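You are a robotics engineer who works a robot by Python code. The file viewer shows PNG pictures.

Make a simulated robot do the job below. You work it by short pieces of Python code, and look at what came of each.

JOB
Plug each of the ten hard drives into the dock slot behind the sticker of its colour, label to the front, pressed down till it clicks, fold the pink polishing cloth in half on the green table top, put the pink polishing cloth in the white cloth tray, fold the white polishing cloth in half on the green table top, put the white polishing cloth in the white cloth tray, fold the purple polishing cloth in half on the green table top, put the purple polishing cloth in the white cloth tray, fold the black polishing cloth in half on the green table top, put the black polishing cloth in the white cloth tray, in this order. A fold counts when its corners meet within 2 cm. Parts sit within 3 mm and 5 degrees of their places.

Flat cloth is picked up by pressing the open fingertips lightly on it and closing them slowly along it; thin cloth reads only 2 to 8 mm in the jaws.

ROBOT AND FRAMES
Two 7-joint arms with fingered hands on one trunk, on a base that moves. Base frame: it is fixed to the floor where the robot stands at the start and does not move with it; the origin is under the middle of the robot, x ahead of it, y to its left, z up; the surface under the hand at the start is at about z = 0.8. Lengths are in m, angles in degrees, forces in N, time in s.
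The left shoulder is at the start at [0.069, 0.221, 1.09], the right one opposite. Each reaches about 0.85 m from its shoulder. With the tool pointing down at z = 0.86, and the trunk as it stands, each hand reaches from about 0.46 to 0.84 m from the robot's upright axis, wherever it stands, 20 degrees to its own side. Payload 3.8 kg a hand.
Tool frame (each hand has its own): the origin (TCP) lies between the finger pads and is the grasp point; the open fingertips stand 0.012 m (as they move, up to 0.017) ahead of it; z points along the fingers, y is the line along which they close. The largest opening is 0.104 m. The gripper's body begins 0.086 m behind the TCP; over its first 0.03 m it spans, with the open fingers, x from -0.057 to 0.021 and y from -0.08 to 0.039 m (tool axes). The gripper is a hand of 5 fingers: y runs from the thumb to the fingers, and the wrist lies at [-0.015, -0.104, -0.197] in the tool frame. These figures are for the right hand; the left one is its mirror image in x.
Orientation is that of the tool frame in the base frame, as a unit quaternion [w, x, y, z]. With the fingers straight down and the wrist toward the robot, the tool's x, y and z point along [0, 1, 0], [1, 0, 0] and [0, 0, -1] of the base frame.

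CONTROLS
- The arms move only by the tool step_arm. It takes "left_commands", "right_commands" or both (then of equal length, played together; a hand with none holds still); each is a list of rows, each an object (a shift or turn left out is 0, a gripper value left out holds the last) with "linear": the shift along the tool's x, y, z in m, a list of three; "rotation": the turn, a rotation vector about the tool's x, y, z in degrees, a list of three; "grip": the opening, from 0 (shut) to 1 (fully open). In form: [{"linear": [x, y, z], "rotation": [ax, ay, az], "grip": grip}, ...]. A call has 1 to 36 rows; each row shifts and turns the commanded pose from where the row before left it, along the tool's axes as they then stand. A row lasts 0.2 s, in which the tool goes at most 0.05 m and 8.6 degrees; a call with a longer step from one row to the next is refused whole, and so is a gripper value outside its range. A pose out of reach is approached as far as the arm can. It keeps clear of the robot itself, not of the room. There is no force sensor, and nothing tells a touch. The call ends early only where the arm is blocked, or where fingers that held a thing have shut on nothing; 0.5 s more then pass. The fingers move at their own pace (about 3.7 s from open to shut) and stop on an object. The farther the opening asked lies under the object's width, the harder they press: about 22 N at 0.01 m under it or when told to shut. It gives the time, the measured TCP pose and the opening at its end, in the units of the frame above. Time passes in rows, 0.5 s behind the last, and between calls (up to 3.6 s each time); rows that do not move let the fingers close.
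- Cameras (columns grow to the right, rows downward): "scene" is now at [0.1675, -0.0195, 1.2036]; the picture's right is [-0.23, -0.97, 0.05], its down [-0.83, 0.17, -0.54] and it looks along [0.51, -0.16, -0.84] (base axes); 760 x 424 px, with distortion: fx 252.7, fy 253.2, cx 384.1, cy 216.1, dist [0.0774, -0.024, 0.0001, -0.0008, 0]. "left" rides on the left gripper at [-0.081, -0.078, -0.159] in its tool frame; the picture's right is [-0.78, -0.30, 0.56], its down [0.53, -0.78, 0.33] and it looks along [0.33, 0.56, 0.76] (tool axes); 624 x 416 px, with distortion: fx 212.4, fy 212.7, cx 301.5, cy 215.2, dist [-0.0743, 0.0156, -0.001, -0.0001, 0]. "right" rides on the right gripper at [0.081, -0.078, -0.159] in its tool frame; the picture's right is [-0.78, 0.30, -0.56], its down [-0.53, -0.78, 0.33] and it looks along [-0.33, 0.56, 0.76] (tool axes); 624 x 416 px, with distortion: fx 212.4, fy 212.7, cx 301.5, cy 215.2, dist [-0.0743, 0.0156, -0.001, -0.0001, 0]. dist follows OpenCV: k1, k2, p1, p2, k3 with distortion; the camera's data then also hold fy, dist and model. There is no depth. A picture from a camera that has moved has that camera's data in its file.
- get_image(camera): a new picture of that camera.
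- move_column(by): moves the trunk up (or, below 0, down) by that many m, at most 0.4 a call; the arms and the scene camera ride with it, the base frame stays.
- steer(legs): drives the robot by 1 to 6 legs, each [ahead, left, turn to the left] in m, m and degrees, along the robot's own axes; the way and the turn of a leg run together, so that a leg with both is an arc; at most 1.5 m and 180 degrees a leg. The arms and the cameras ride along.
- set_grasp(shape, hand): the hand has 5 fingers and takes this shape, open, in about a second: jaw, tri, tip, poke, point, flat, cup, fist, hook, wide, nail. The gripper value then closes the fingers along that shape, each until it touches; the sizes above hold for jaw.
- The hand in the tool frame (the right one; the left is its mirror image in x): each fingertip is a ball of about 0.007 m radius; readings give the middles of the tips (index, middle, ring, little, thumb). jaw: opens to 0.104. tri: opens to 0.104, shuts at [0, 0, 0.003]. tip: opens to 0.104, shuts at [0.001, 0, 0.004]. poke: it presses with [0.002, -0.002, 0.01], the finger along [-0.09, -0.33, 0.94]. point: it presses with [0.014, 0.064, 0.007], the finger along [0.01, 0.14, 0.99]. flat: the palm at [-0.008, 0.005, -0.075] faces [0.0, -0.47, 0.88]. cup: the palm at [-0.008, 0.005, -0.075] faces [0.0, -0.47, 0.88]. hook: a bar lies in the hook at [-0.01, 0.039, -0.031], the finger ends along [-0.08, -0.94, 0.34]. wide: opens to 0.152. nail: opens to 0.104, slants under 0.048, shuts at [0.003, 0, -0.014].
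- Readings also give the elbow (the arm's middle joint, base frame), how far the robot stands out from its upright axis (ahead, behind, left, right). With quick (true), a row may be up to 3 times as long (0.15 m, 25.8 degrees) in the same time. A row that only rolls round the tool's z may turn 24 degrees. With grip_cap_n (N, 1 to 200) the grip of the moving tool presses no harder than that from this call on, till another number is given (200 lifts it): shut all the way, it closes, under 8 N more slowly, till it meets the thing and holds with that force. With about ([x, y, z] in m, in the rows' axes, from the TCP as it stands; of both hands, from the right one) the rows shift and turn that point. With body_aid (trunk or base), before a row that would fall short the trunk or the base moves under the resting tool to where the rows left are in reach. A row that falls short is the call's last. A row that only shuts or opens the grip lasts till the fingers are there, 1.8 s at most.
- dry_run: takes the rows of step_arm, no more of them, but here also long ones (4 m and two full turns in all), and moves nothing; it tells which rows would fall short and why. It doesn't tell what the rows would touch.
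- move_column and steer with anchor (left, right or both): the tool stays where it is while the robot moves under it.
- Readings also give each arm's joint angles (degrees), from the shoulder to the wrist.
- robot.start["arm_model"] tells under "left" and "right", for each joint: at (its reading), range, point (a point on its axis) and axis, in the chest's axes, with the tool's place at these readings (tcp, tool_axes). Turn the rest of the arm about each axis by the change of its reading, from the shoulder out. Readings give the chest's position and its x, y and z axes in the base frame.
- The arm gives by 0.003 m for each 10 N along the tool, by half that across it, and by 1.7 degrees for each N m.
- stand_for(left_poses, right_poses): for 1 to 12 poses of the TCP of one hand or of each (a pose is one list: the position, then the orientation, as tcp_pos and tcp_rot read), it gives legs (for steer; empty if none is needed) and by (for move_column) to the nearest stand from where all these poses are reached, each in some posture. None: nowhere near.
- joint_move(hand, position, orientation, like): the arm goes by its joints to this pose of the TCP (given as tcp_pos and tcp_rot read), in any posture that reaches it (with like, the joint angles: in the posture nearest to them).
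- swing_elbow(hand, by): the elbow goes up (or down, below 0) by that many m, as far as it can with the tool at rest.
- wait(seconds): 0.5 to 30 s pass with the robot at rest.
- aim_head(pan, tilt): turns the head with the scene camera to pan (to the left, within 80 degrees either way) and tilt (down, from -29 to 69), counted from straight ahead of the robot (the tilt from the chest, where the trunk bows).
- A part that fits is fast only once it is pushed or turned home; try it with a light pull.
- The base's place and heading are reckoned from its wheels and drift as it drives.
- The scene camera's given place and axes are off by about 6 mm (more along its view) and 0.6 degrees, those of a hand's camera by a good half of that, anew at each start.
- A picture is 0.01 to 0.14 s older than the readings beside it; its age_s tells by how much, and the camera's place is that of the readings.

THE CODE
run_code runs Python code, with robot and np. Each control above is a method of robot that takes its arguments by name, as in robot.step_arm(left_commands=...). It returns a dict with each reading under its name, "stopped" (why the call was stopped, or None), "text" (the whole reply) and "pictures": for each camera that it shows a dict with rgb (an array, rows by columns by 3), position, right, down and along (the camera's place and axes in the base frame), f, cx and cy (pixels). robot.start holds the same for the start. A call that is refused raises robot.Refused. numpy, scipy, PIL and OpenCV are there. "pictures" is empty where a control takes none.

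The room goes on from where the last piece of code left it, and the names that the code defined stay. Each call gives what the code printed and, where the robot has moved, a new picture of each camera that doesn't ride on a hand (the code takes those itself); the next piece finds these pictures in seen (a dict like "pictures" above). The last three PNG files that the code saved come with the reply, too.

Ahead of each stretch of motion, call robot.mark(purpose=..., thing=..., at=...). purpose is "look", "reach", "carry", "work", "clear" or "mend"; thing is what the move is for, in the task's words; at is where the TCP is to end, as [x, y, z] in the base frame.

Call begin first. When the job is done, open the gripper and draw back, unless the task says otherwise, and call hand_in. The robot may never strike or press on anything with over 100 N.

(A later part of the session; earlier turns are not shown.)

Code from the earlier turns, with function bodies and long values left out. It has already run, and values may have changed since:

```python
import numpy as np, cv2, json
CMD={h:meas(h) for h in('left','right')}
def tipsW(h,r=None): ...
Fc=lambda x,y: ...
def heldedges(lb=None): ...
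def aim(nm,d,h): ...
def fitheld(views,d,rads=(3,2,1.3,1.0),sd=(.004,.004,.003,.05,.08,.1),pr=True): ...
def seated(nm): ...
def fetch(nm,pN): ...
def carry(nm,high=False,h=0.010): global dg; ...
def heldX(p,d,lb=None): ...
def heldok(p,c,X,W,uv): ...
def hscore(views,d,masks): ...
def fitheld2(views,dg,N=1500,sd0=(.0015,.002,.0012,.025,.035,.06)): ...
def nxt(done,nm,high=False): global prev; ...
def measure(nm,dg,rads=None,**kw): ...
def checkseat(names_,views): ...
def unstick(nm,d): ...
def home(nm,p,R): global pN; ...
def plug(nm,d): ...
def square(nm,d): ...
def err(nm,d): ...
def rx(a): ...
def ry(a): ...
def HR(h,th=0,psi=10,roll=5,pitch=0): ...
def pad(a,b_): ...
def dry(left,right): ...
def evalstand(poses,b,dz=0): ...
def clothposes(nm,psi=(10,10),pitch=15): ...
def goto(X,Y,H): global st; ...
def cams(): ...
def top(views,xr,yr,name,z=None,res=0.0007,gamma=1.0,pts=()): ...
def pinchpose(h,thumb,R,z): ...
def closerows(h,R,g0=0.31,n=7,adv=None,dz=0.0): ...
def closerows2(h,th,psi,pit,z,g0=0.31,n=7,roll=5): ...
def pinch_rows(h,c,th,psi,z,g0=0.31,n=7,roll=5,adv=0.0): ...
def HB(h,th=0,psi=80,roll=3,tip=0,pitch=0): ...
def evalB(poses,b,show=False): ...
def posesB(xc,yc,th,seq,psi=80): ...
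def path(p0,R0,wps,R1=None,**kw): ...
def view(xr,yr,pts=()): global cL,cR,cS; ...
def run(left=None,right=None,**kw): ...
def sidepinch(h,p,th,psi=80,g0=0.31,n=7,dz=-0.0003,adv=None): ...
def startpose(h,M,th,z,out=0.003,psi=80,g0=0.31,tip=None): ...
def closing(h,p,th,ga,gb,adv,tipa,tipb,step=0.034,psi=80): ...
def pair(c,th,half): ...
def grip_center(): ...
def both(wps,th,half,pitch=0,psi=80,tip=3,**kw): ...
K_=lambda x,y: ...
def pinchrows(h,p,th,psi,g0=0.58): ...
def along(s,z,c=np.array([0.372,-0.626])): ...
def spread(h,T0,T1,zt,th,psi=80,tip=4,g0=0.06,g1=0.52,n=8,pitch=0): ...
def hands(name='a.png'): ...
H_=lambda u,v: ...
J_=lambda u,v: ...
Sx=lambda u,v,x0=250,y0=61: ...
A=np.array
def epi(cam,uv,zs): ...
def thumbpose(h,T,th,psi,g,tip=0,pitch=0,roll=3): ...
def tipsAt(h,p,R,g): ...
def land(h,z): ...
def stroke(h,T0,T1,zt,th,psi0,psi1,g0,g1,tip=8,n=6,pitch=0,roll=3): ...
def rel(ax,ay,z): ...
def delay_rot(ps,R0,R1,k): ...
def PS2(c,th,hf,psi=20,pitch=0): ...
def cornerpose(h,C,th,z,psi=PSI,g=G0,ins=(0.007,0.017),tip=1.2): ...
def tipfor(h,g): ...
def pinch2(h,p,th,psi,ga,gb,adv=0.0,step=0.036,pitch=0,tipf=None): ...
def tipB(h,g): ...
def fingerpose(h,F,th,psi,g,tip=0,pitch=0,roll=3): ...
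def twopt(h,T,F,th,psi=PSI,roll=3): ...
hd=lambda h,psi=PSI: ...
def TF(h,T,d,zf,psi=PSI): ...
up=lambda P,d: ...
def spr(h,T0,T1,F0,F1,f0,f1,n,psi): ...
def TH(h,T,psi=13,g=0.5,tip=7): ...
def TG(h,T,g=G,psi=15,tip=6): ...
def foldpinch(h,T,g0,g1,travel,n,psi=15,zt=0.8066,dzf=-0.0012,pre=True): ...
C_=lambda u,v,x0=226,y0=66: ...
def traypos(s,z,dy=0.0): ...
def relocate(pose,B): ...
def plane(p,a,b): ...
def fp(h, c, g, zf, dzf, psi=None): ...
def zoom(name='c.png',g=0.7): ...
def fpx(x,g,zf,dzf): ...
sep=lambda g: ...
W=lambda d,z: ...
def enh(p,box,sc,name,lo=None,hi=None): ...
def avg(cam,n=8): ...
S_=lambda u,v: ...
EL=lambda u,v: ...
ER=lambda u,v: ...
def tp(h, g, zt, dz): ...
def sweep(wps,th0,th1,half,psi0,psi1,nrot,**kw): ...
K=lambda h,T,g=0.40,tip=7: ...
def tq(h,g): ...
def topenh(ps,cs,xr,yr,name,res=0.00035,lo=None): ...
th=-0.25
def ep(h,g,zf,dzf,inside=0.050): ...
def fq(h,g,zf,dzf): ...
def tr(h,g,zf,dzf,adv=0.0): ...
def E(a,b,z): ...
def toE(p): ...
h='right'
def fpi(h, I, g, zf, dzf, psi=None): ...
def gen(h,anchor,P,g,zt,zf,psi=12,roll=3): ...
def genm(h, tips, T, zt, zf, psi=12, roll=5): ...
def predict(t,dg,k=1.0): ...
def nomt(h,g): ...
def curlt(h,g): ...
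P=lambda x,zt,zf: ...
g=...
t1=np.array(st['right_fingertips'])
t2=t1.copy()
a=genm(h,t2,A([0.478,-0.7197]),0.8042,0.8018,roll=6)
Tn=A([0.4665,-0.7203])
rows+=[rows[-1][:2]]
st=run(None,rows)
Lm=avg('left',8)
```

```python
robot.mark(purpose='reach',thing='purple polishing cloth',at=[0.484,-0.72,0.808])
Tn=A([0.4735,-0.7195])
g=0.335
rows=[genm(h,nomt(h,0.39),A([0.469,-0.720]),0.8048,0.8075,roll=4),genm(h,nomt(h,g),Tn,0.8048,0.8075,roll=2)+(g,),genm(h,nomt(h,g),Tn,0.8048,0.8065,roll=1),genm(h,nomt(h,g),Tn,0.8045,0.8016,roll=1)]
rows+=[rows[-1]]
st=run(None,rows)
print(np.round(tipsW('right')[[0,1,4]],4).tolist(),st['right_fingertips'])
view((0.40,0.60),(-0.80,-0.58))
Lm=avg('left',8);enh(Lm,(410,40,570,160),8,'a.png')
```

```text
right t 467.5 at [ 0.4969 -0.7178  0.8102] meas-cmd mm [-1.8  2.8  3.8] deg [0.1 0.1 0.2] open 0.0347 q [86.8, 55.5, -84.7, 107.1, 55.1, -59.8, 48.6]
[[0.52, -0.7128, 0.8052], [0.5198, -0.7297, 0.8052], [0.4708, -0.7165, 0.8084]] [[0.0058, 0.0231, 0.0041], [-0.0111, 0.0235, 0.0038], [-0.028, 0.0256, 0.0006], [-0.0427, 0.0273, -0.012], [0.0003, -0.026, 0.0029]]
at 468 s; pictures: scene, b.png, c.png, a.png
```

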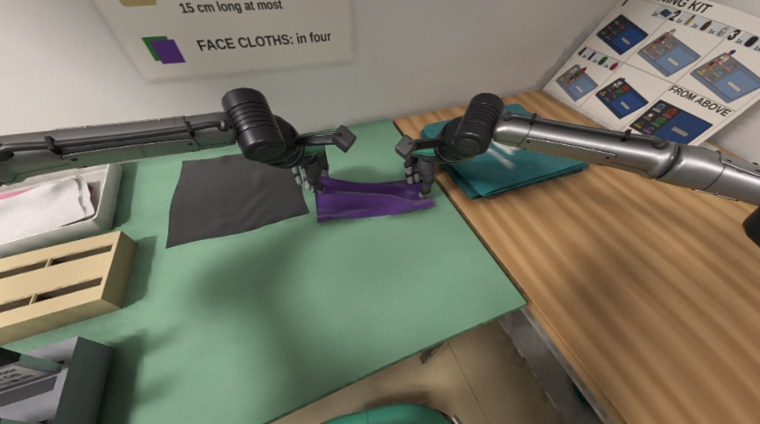

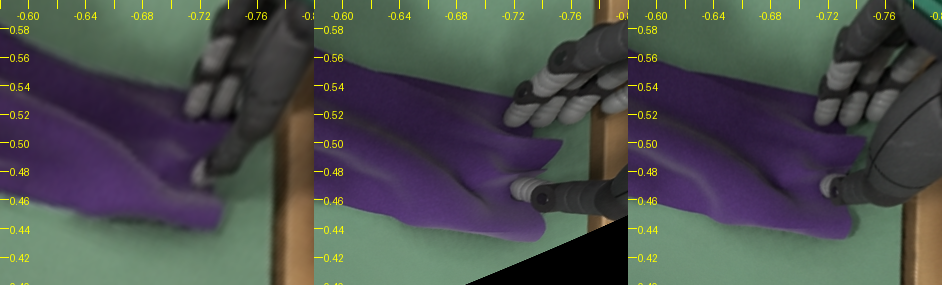

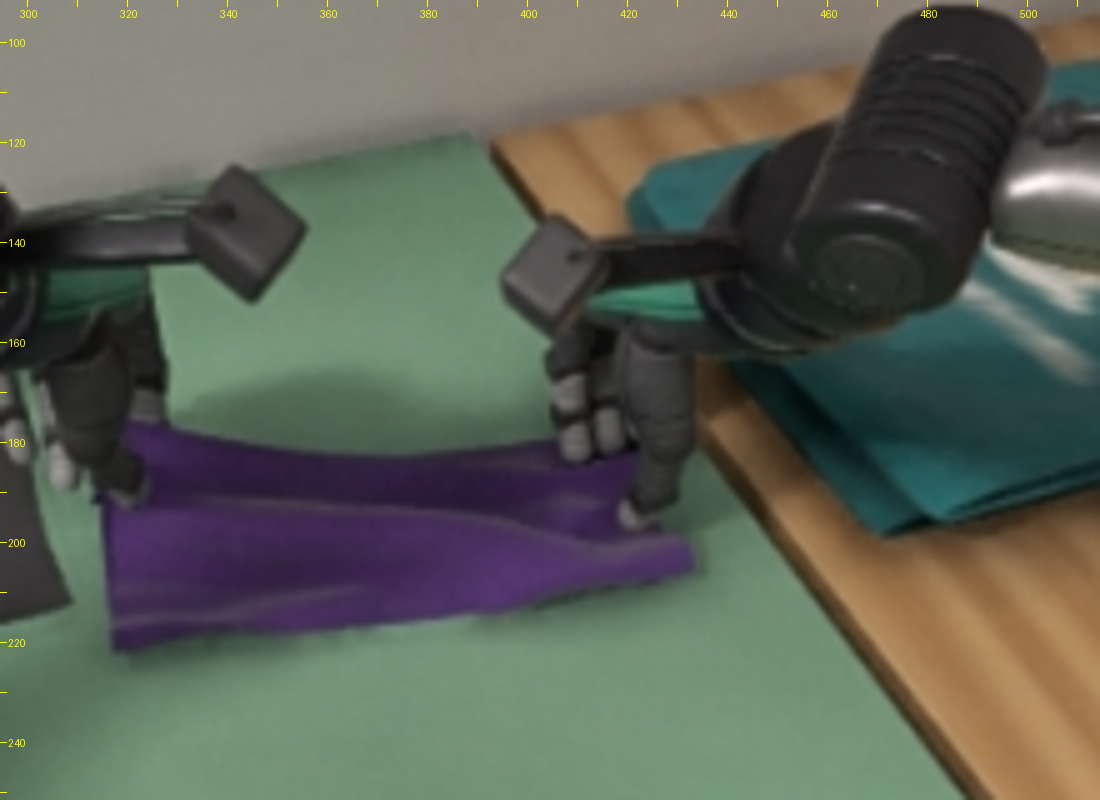

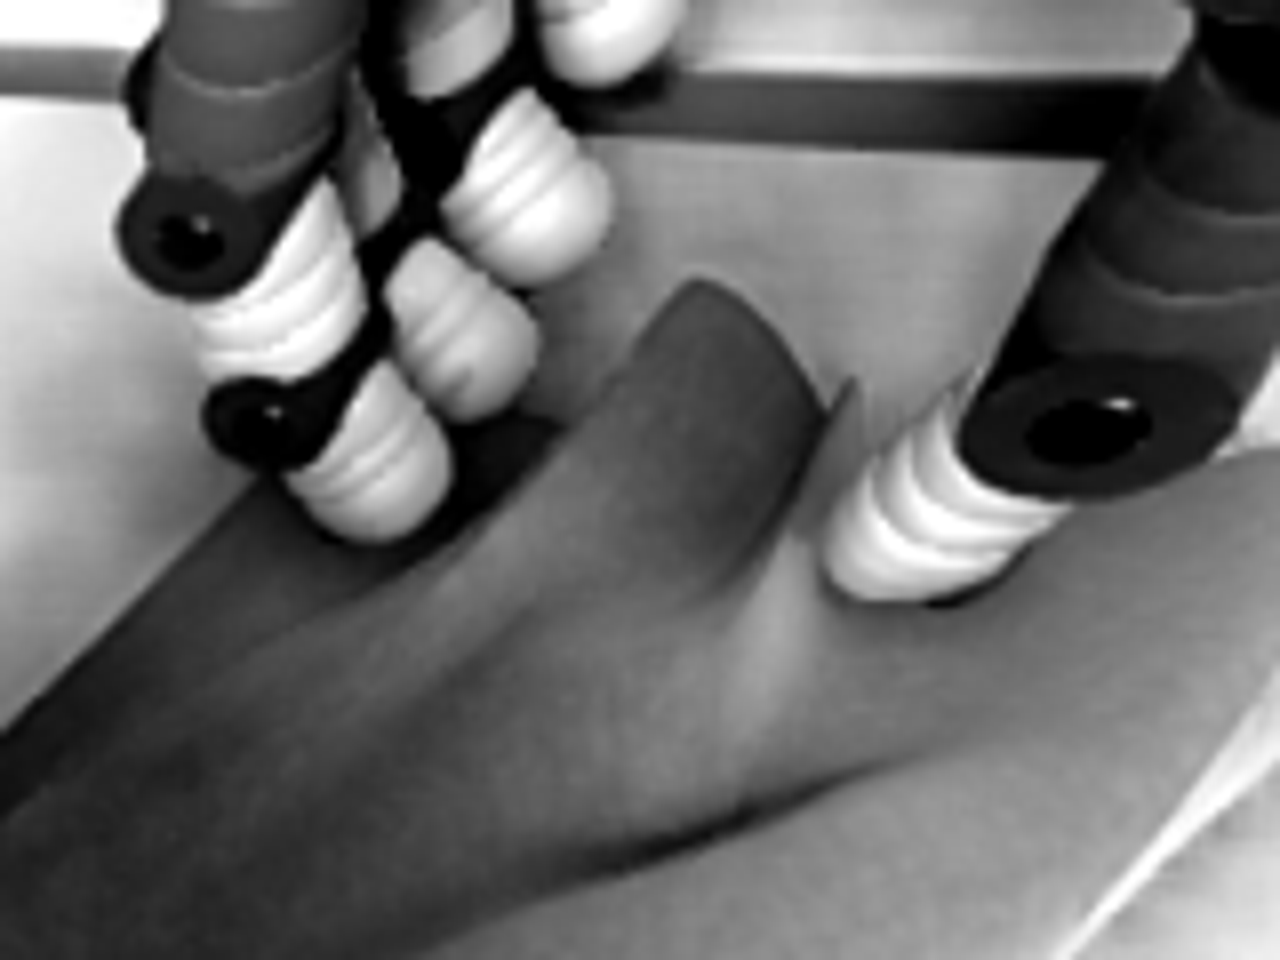

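```python
def sq(h,g):
    t=nomt(h,g);t[4]+=[0,0.006,-0.0012];t[:2]+=[0,-0.001,0];return t
Tn=A([0.4755,-0.7193])
rows=[genm(h,sq(h,g),Tn+[0.0,0],0.8043,0.8013,roll=1)+(g,) for g in (0.295,0.255,0.215,0.175)]
st=run(None,rows)
print(np.round(tipsW('right')[[0,1,4]],4).tolist(),st['right_fingertips'])
view((0.40,0.60),(-0.80,-0.58));hands('c.png')
Lm=avg('left',8);enh(Lm,(410,40,570,160),8,'a.png')
```

```text
right t 468.9 at [ 0.4863 -0.7181  0.8087] meas-cmd mm [-0.   1.7  3. ] deg [-0.1 -0.3  0.2] open 0.0166 q [86.0, 57.5, -84.6, 110.1, 53.6, -59.7, 50.0]
[[0.4993, -0.7127, 0.8054], [0.4999, -0.7301, 0.8068], [0.4825, -0.716, 0.8098]] [[0.0058, 0.0129, 0.003], [-0.0115, 0.0141, 0.0013], [-0.0278, 0.0113, -0.0001], [-0.0429, 0.0138, -0.0122], [0.002, -0.0039, -0.0009]]
at 470 s; pictures: scene, b.png, c.png, a.png
```

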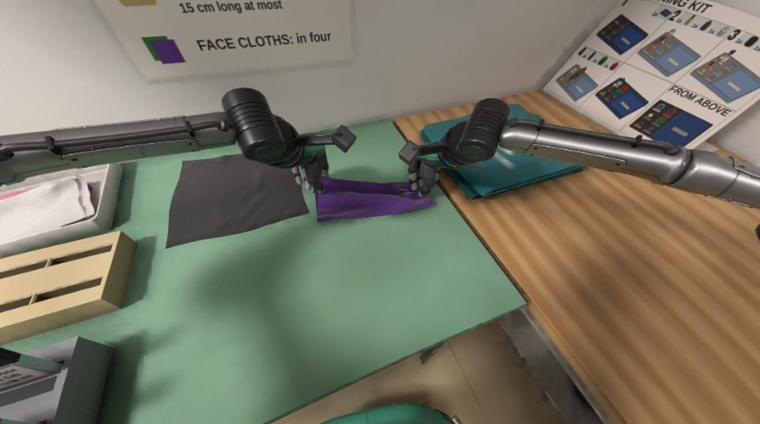

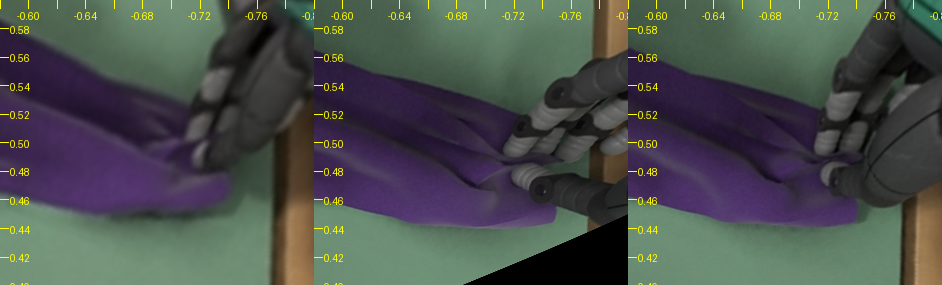

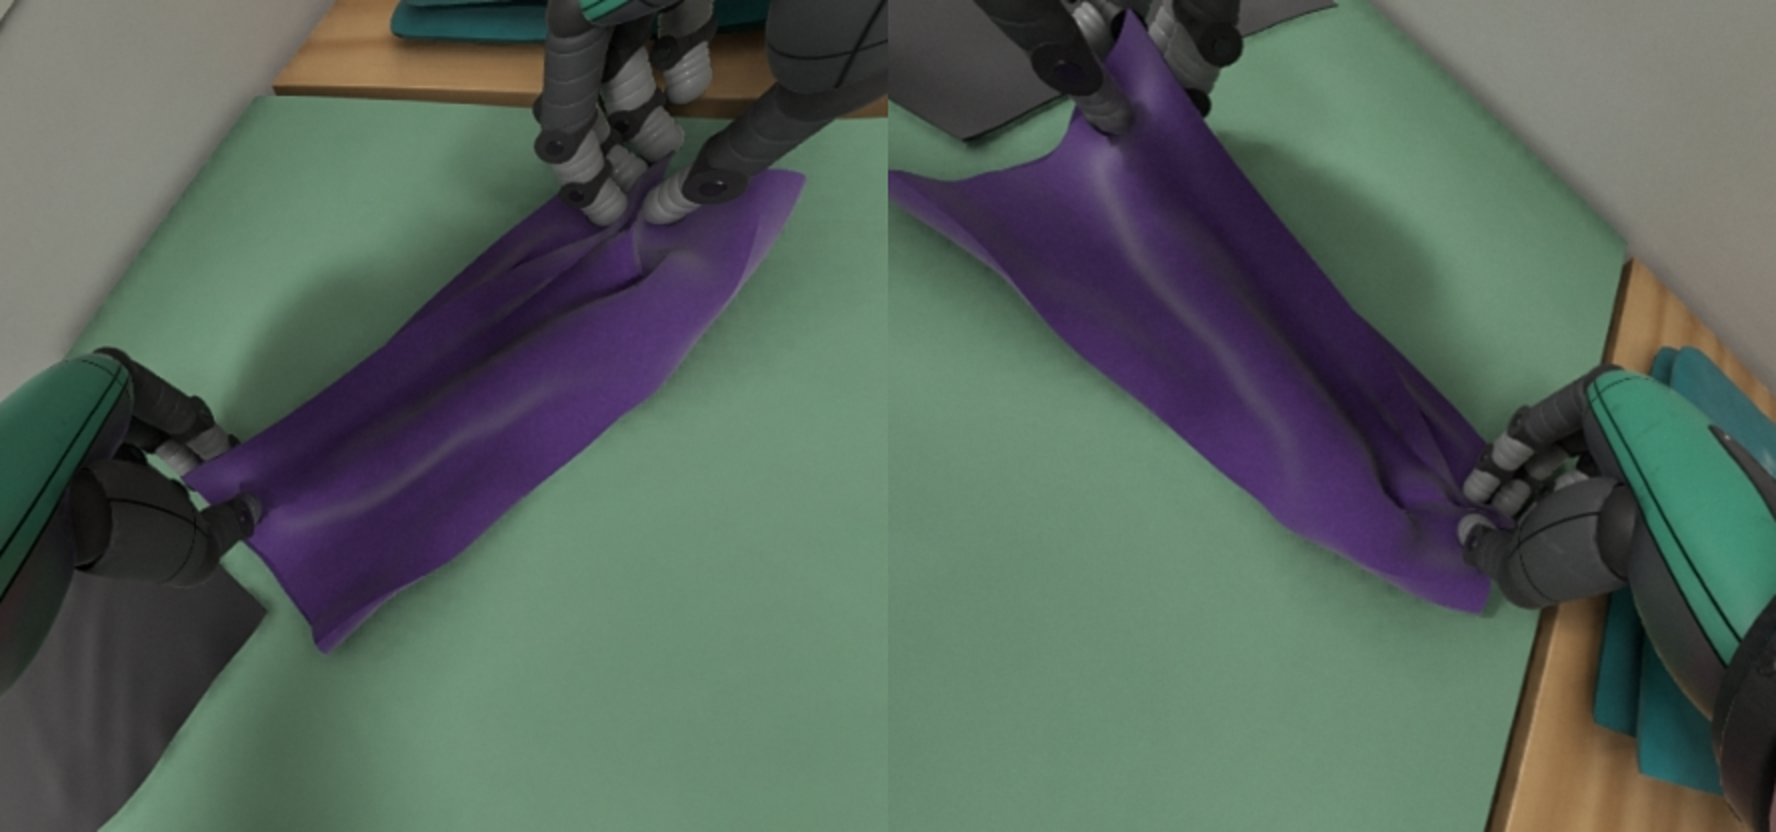

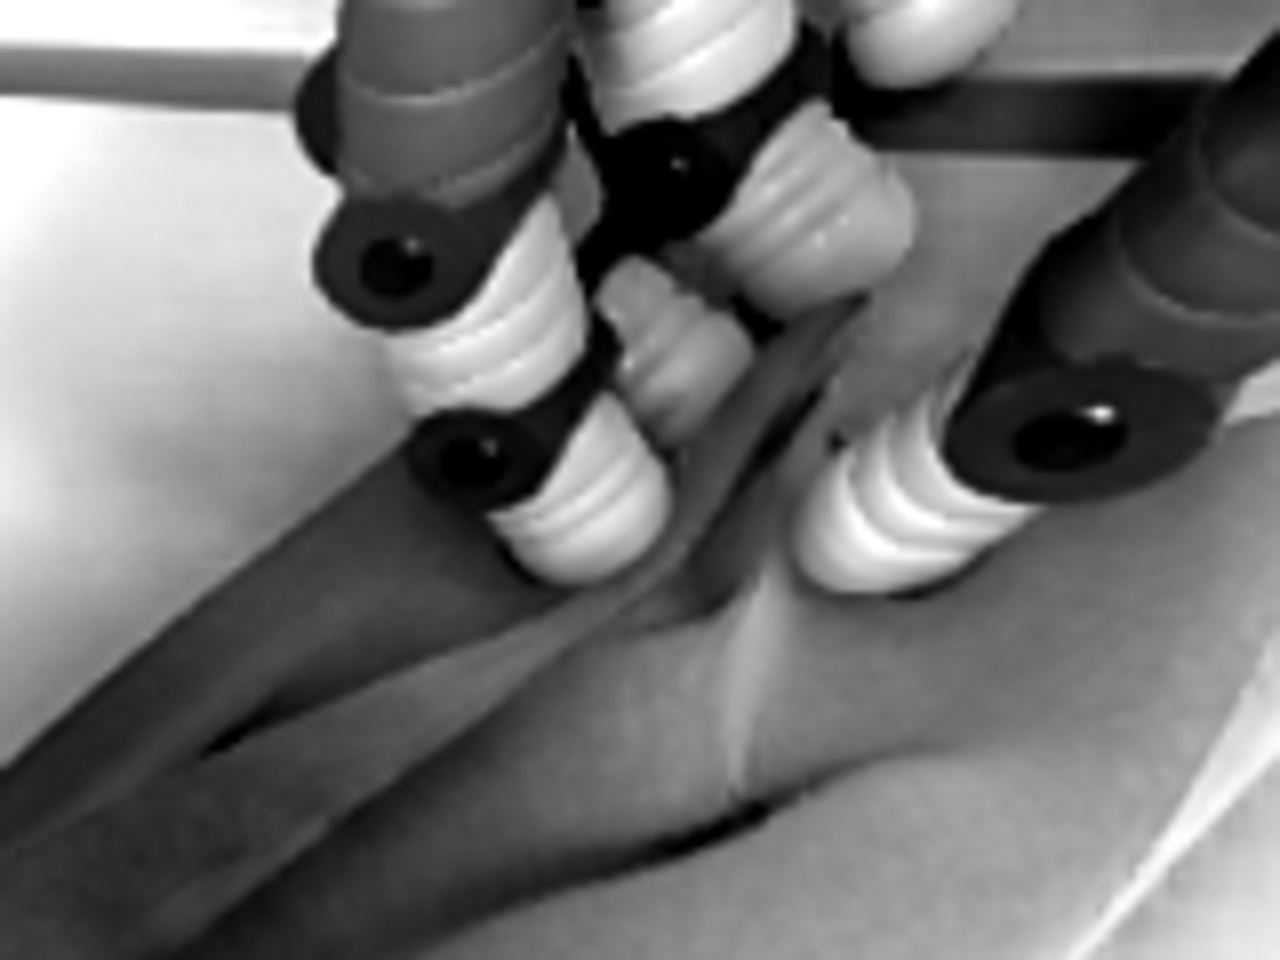

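```python
robot.mark(purpose='mend',thing='purple polishing cloth',at=[0.501,-0.72,0.809])
Tn=A([0.4805,-0.7193]);g=0.295
rows=[genm(h,nomt(h,0.2),Tn+[0.001,0],0.807,0.8075,roll=1)+(0.22,),genm(h,nomt(h,g),Tn,0.8065,0.8085,roll=1)+(g,),genm(h,nomt(h,g),Tn,0.8065,0.8085,roll=1),genm(h,nomt(h,g),Tn,0.8045,0.8018,roll=1)]
rows+=[rows[-1]]
st=run(None,rows)
print(np.round(tipsW('right')[[0,1,4]],4).tolist(),st['right_fingertips'])
view((0.40,0.60),(-0.80,-0.58))
Lm=avg('left',8);enh(Lm,(410,40,570,160),8,'a.png')
```

```text
right t 471.3 at [ 0.5032 -0.7182  0.8098] meas-cmd mm [-0.4  2.1  3.3] deg [ 0.1 -0.2  0.1] open 0.0328 q [86.3, 54.6, -84.0, 105.8, 55.0, -59.7, 48.1]
[[0.5252, -0.7131, 0.8052], [0.5241, -0.7298, 0.8057], [0.4792, -0.7175, 0.8069]] [[0.0059, 0.0219, 0.0039], [-0.0108, 0.0215, 0.0031], [-0.0277, 0.0204, -0.0001], [-0.0431, 0.0225, -0.0117], [-0.0003, -0.0239, 0.0038]]
at 472 s; pictures: scene, b.png, c.png, a.png
```

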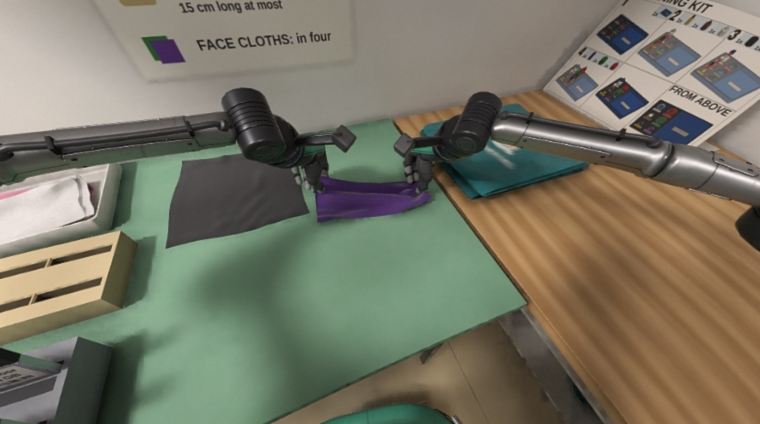

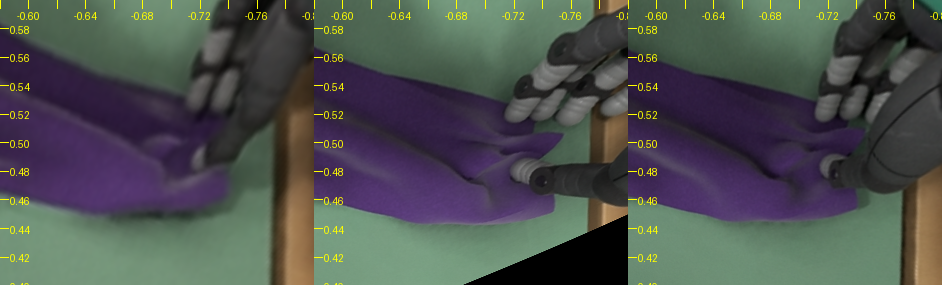

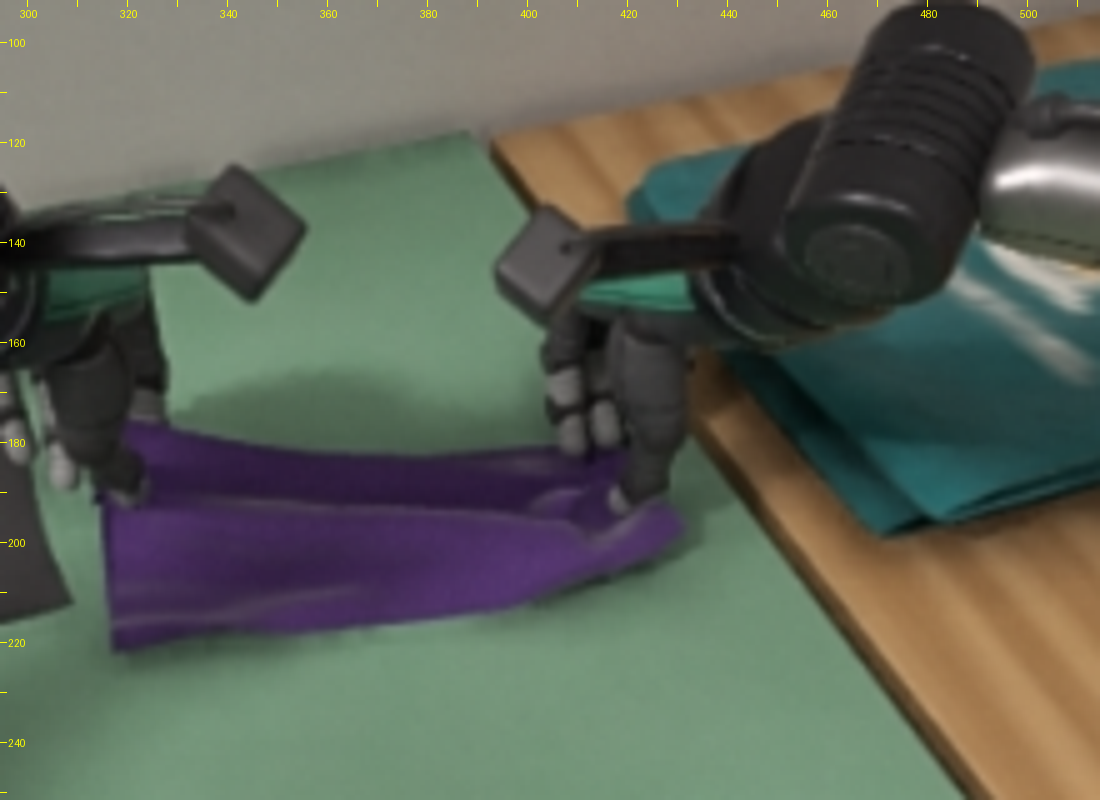

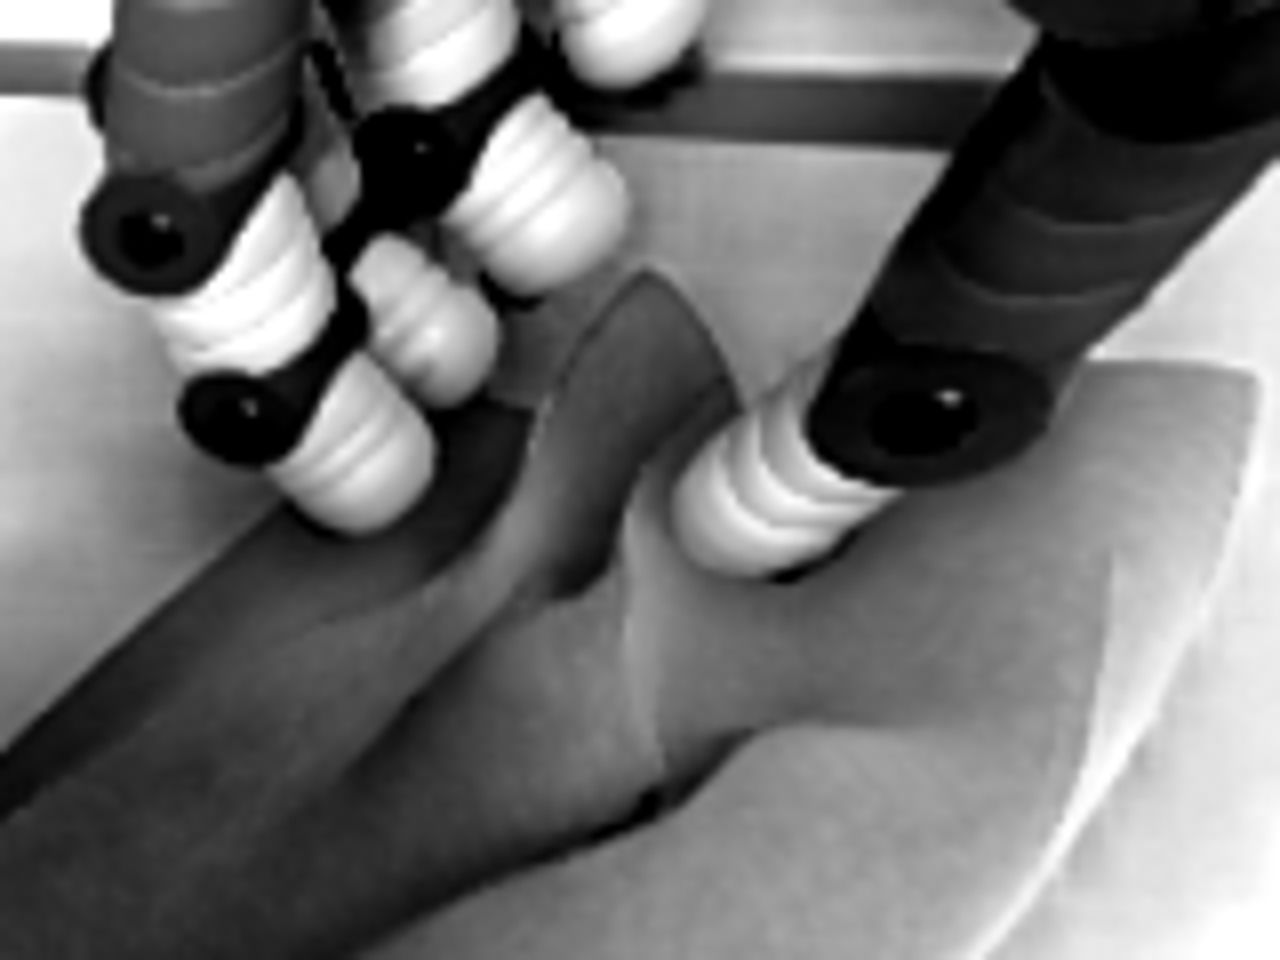

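```python
p,R=CMD[h]
rows=[(p+A([-d,0,0]),R) for d in (0.004,0.009,0.014,0.019,0.022)]
st=run(None,rows)
print(np.round(tipsW('right')[[0,1,4]],4).tolist(),st['right_fingertips'])
view((0.40,0.60),(-0.80,-0.58));hands('c.png')
Lm=avg('left',8);enh(Lm,(410,40,570,160),8,'a.png')
```

```text
right t 473.0 at [ 0.4829 -0.7176  0.8106] meas-cmd mm [1.3 2.7 4.1] deg [ 0.2 -0.6  0.1] open 0.0282 q [85.3, 58.1, -83.7, 111.1, 53.4, -60.0, 50.1]
[[0.5081, -0.7116, 0.8044], [0.504, -0.7293, 0.8068], [0.4601, -0.7169, 0.8084]] [[0.0068, 0.0251, 0.0056], [-0.011, 0.0216, 0.0029], [-0.0282, 0.0145, 0.0], [-0.0433, 0.017, -0.0113], [-0.0002, -0.0227, 0.0029]]
at 473 s; pictures: scene, b.png, c.png, a.png
```

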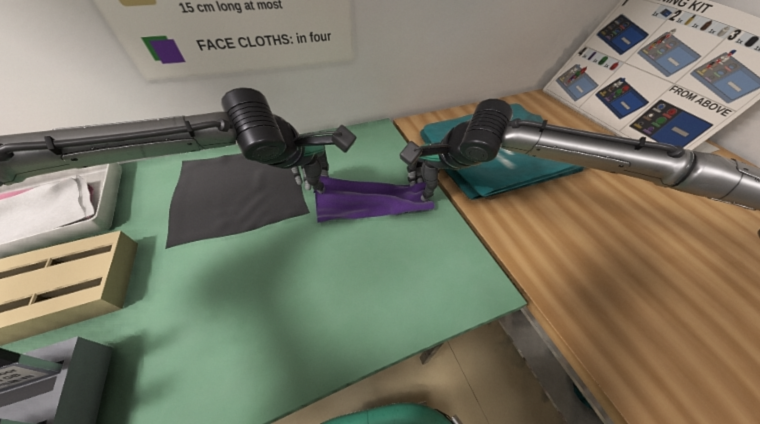

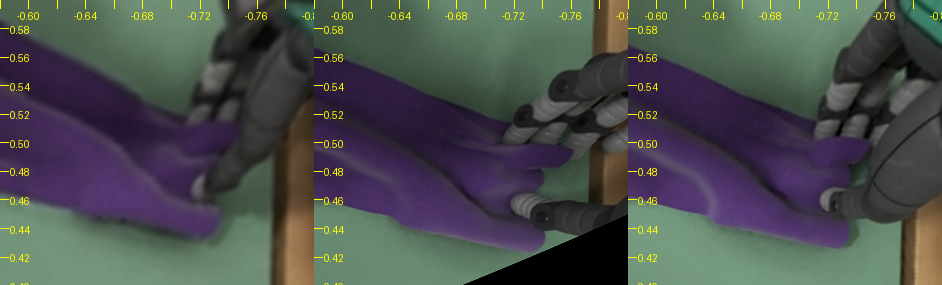

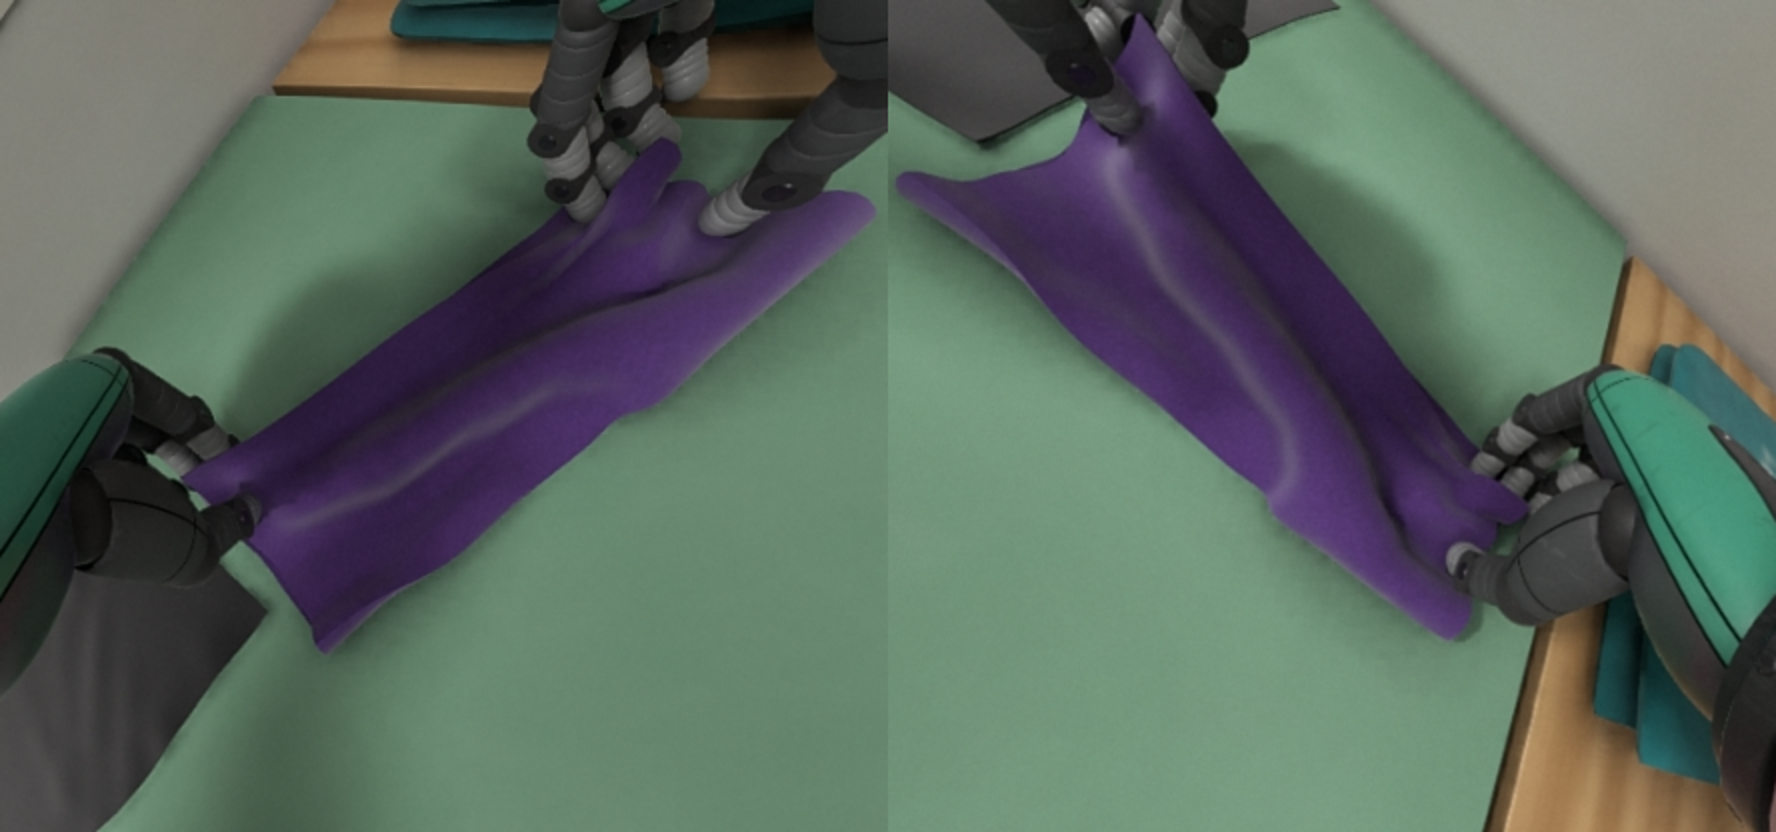

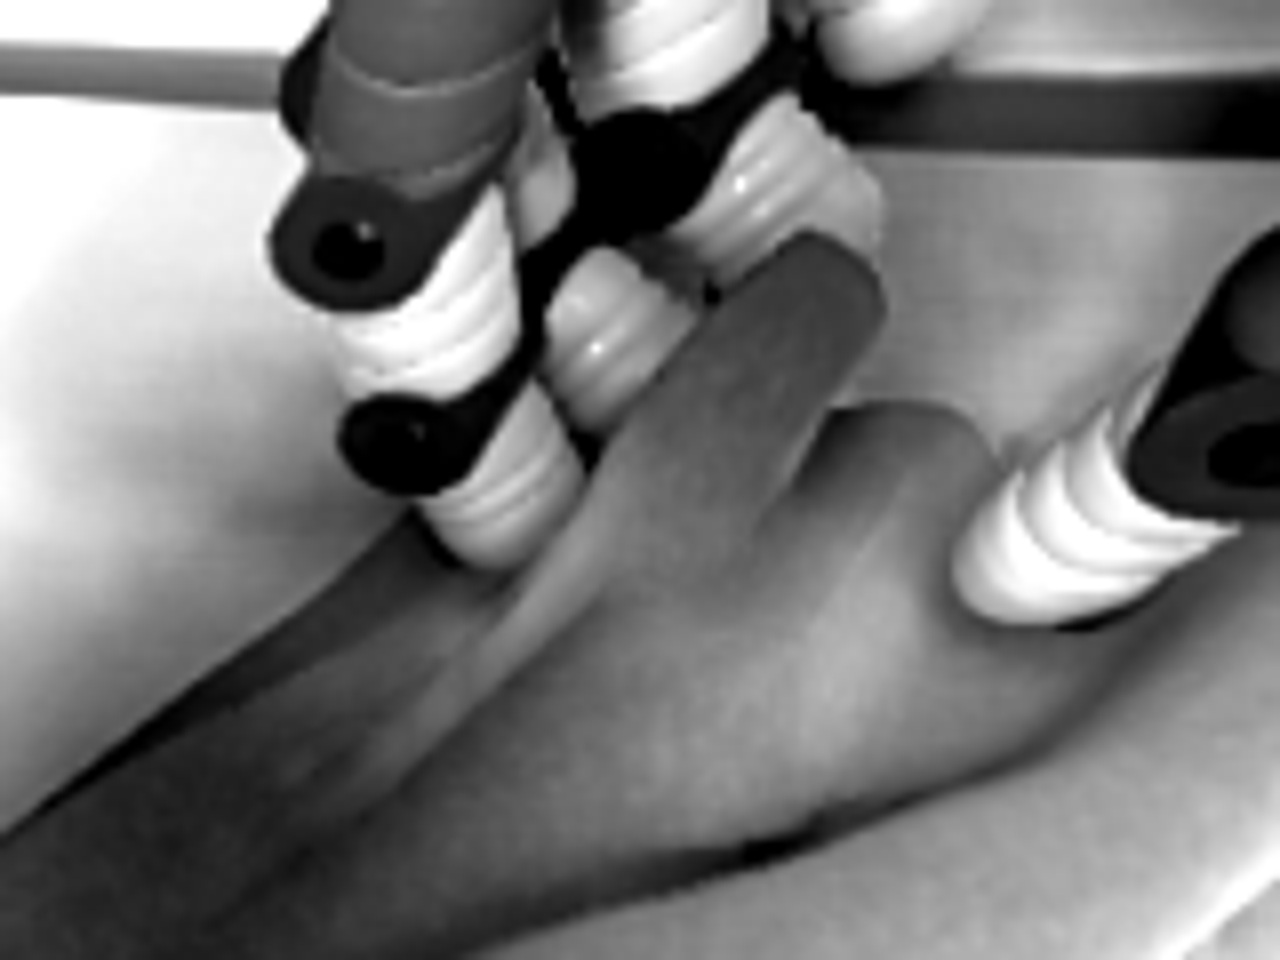

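```python
robot.mark(purpose='reach',thing='purple polishing cloth',at=[0.474,-0.718,0.808])
Tn=A([0.463,-0.7193])
rows=[genm(h,sq(h,g),Tn,0.8043,0.8015,roll=1)+(g,) for g in (0.255,0.215,0.175,0.135)]
st=run(None,rows)
print(np.round(tipsW('right')[[0,1,4]],4).tolist(),st['right_fingertips'])
view((0.40,0.60),(-0.80,-0.58));hands('c.png')
Lm=avg('left',8);enh(Lm,(410,40,570,160),8,'a.png')
```

```text
right t 474.6 at [ 0.4718 -0.7175  0.8094] meas-cmd mm [0.  2.2 3.6] deg [ 0.2 -0.3  0.1] open 0.0126 q [84.7, 59.9, -83.7, 113.6, 52.5, -60.2, 51.2]
[[0.4837, -0.7112, 0.8068], [0.4828, -0.7289, 0.8059], [0.4675, -0.7168, 0.809]] [[0.0067, 0.0117, 0.0024], [-0.011, 0.0115, 0.0029], [-0.028, 0.0088, 0.0003], [-0.0435, 0.0109, -0.0122], [0.0005, -0.0043, 0.0005]]
at 475 s; pictures: scene, b.png, c.png, a.png
```

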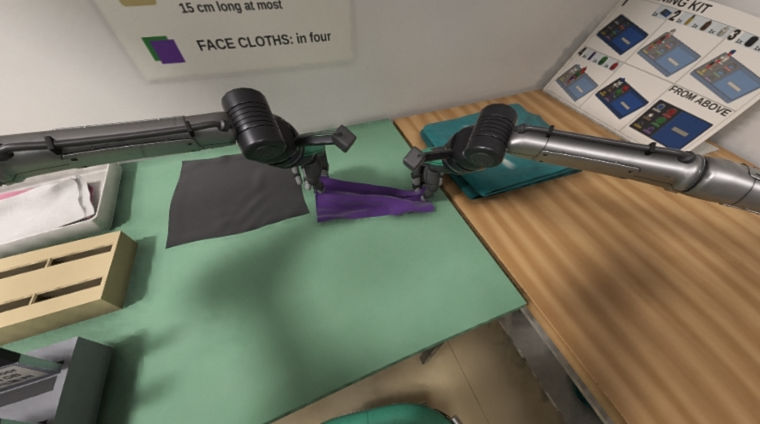

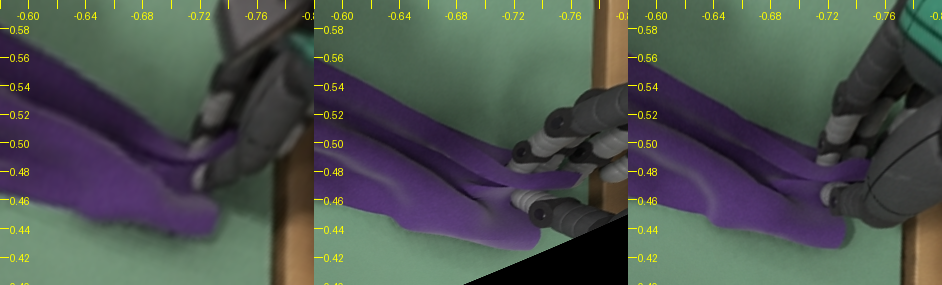

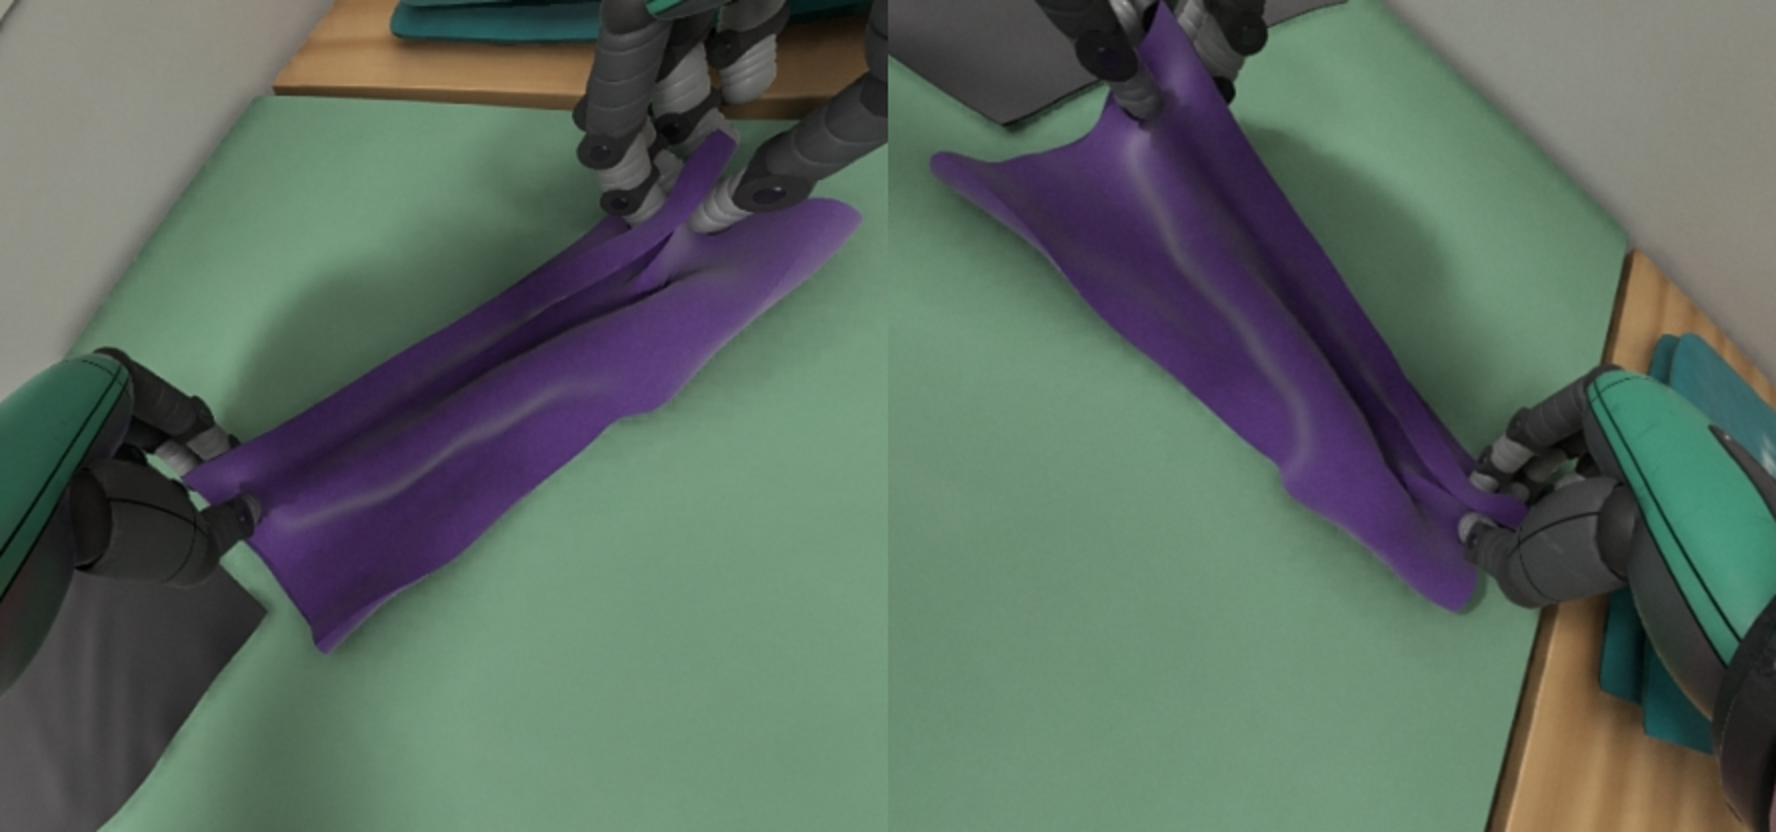

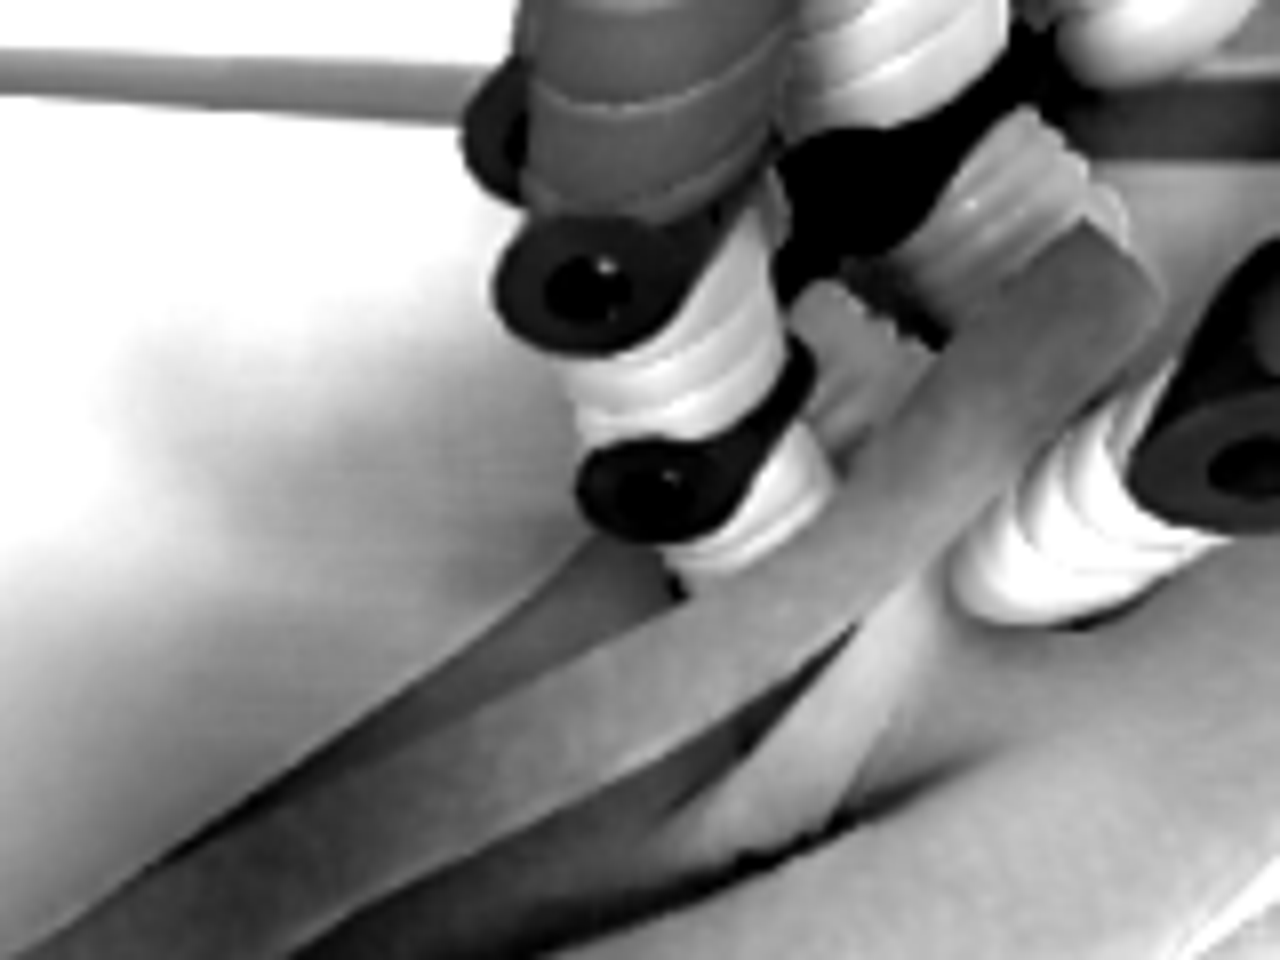

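```python
p,R=CMD[h]
st=run(None,[(p+A([0.001,0,0.001]),R,0.06),(p+A([0.001,0,0.002]),R,0.0),(p+A([0.001,0,0.002]),R)])
print(np.round(tipsW('right')[[0,1,4]],4).tolist(),st['right_opening'])
robot.mark(purpose='carry',thing='purple polishing cloth',at=[0.51,-0.62,0.85])
p,R=CMD[h];R1=HB(h,th,12,tip=3)
pl,Rl=CMD['left']
rr=[(p+A([0,0,0.008]),R),(p+A([0.003,0,0.018]),R)]+path(p+A([0.003,0,0.018]),R,[E(0.648,-0.577,0.85)],R1,n=3)
ll=[(pl,Rl),(pl,Rl)]+path(pl,Rl,[E(0.652,-0.369,0.85)],n=3)
st=run(ll,rr)
print(st['left_opening'],st['right_opening'])
view((0.38,0.66),(-0.82,-0.42));hands()
```

```text
right t 476.4 at [ 0.4714 -0.7175  0.8097] meas-cmd mm [-1.4  2.2  1.9] deg [ 0.1 -0.1 -0. ] open 0.0055 q [84.9, 59.8, -83.6, 113.5, 52.9, -60.5, 51.0]
[[0.4802, -0.7094, 0.8066], [0.4788, -0.7291, 0.8077], [0.4677, -0.7177, 0.8097]] 0.0055
left t 477.8 at [ 0.541  -0.5184  0.8503] meas-cmd mm [0.6 0.4 0.3] deg [-0.  -0.1  0.2] open 0.0053 q [102.4, 36.0, -96.5, 103.0, 59.3, -62.9, 63.9]
right t 477.8 at [ 0.4838 -0.7164  0.8511] meas-cmd mm [-1.3  3.   1.1] deg [-0.   0.1  0.1] open 0.0053 q [88.7, 61.8, -82.7, 115.6, 54.2, -58.7, 51.8]
0.0053 0.0053
at 478 s; pictures: scene, b.png, c.png, a.png
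```

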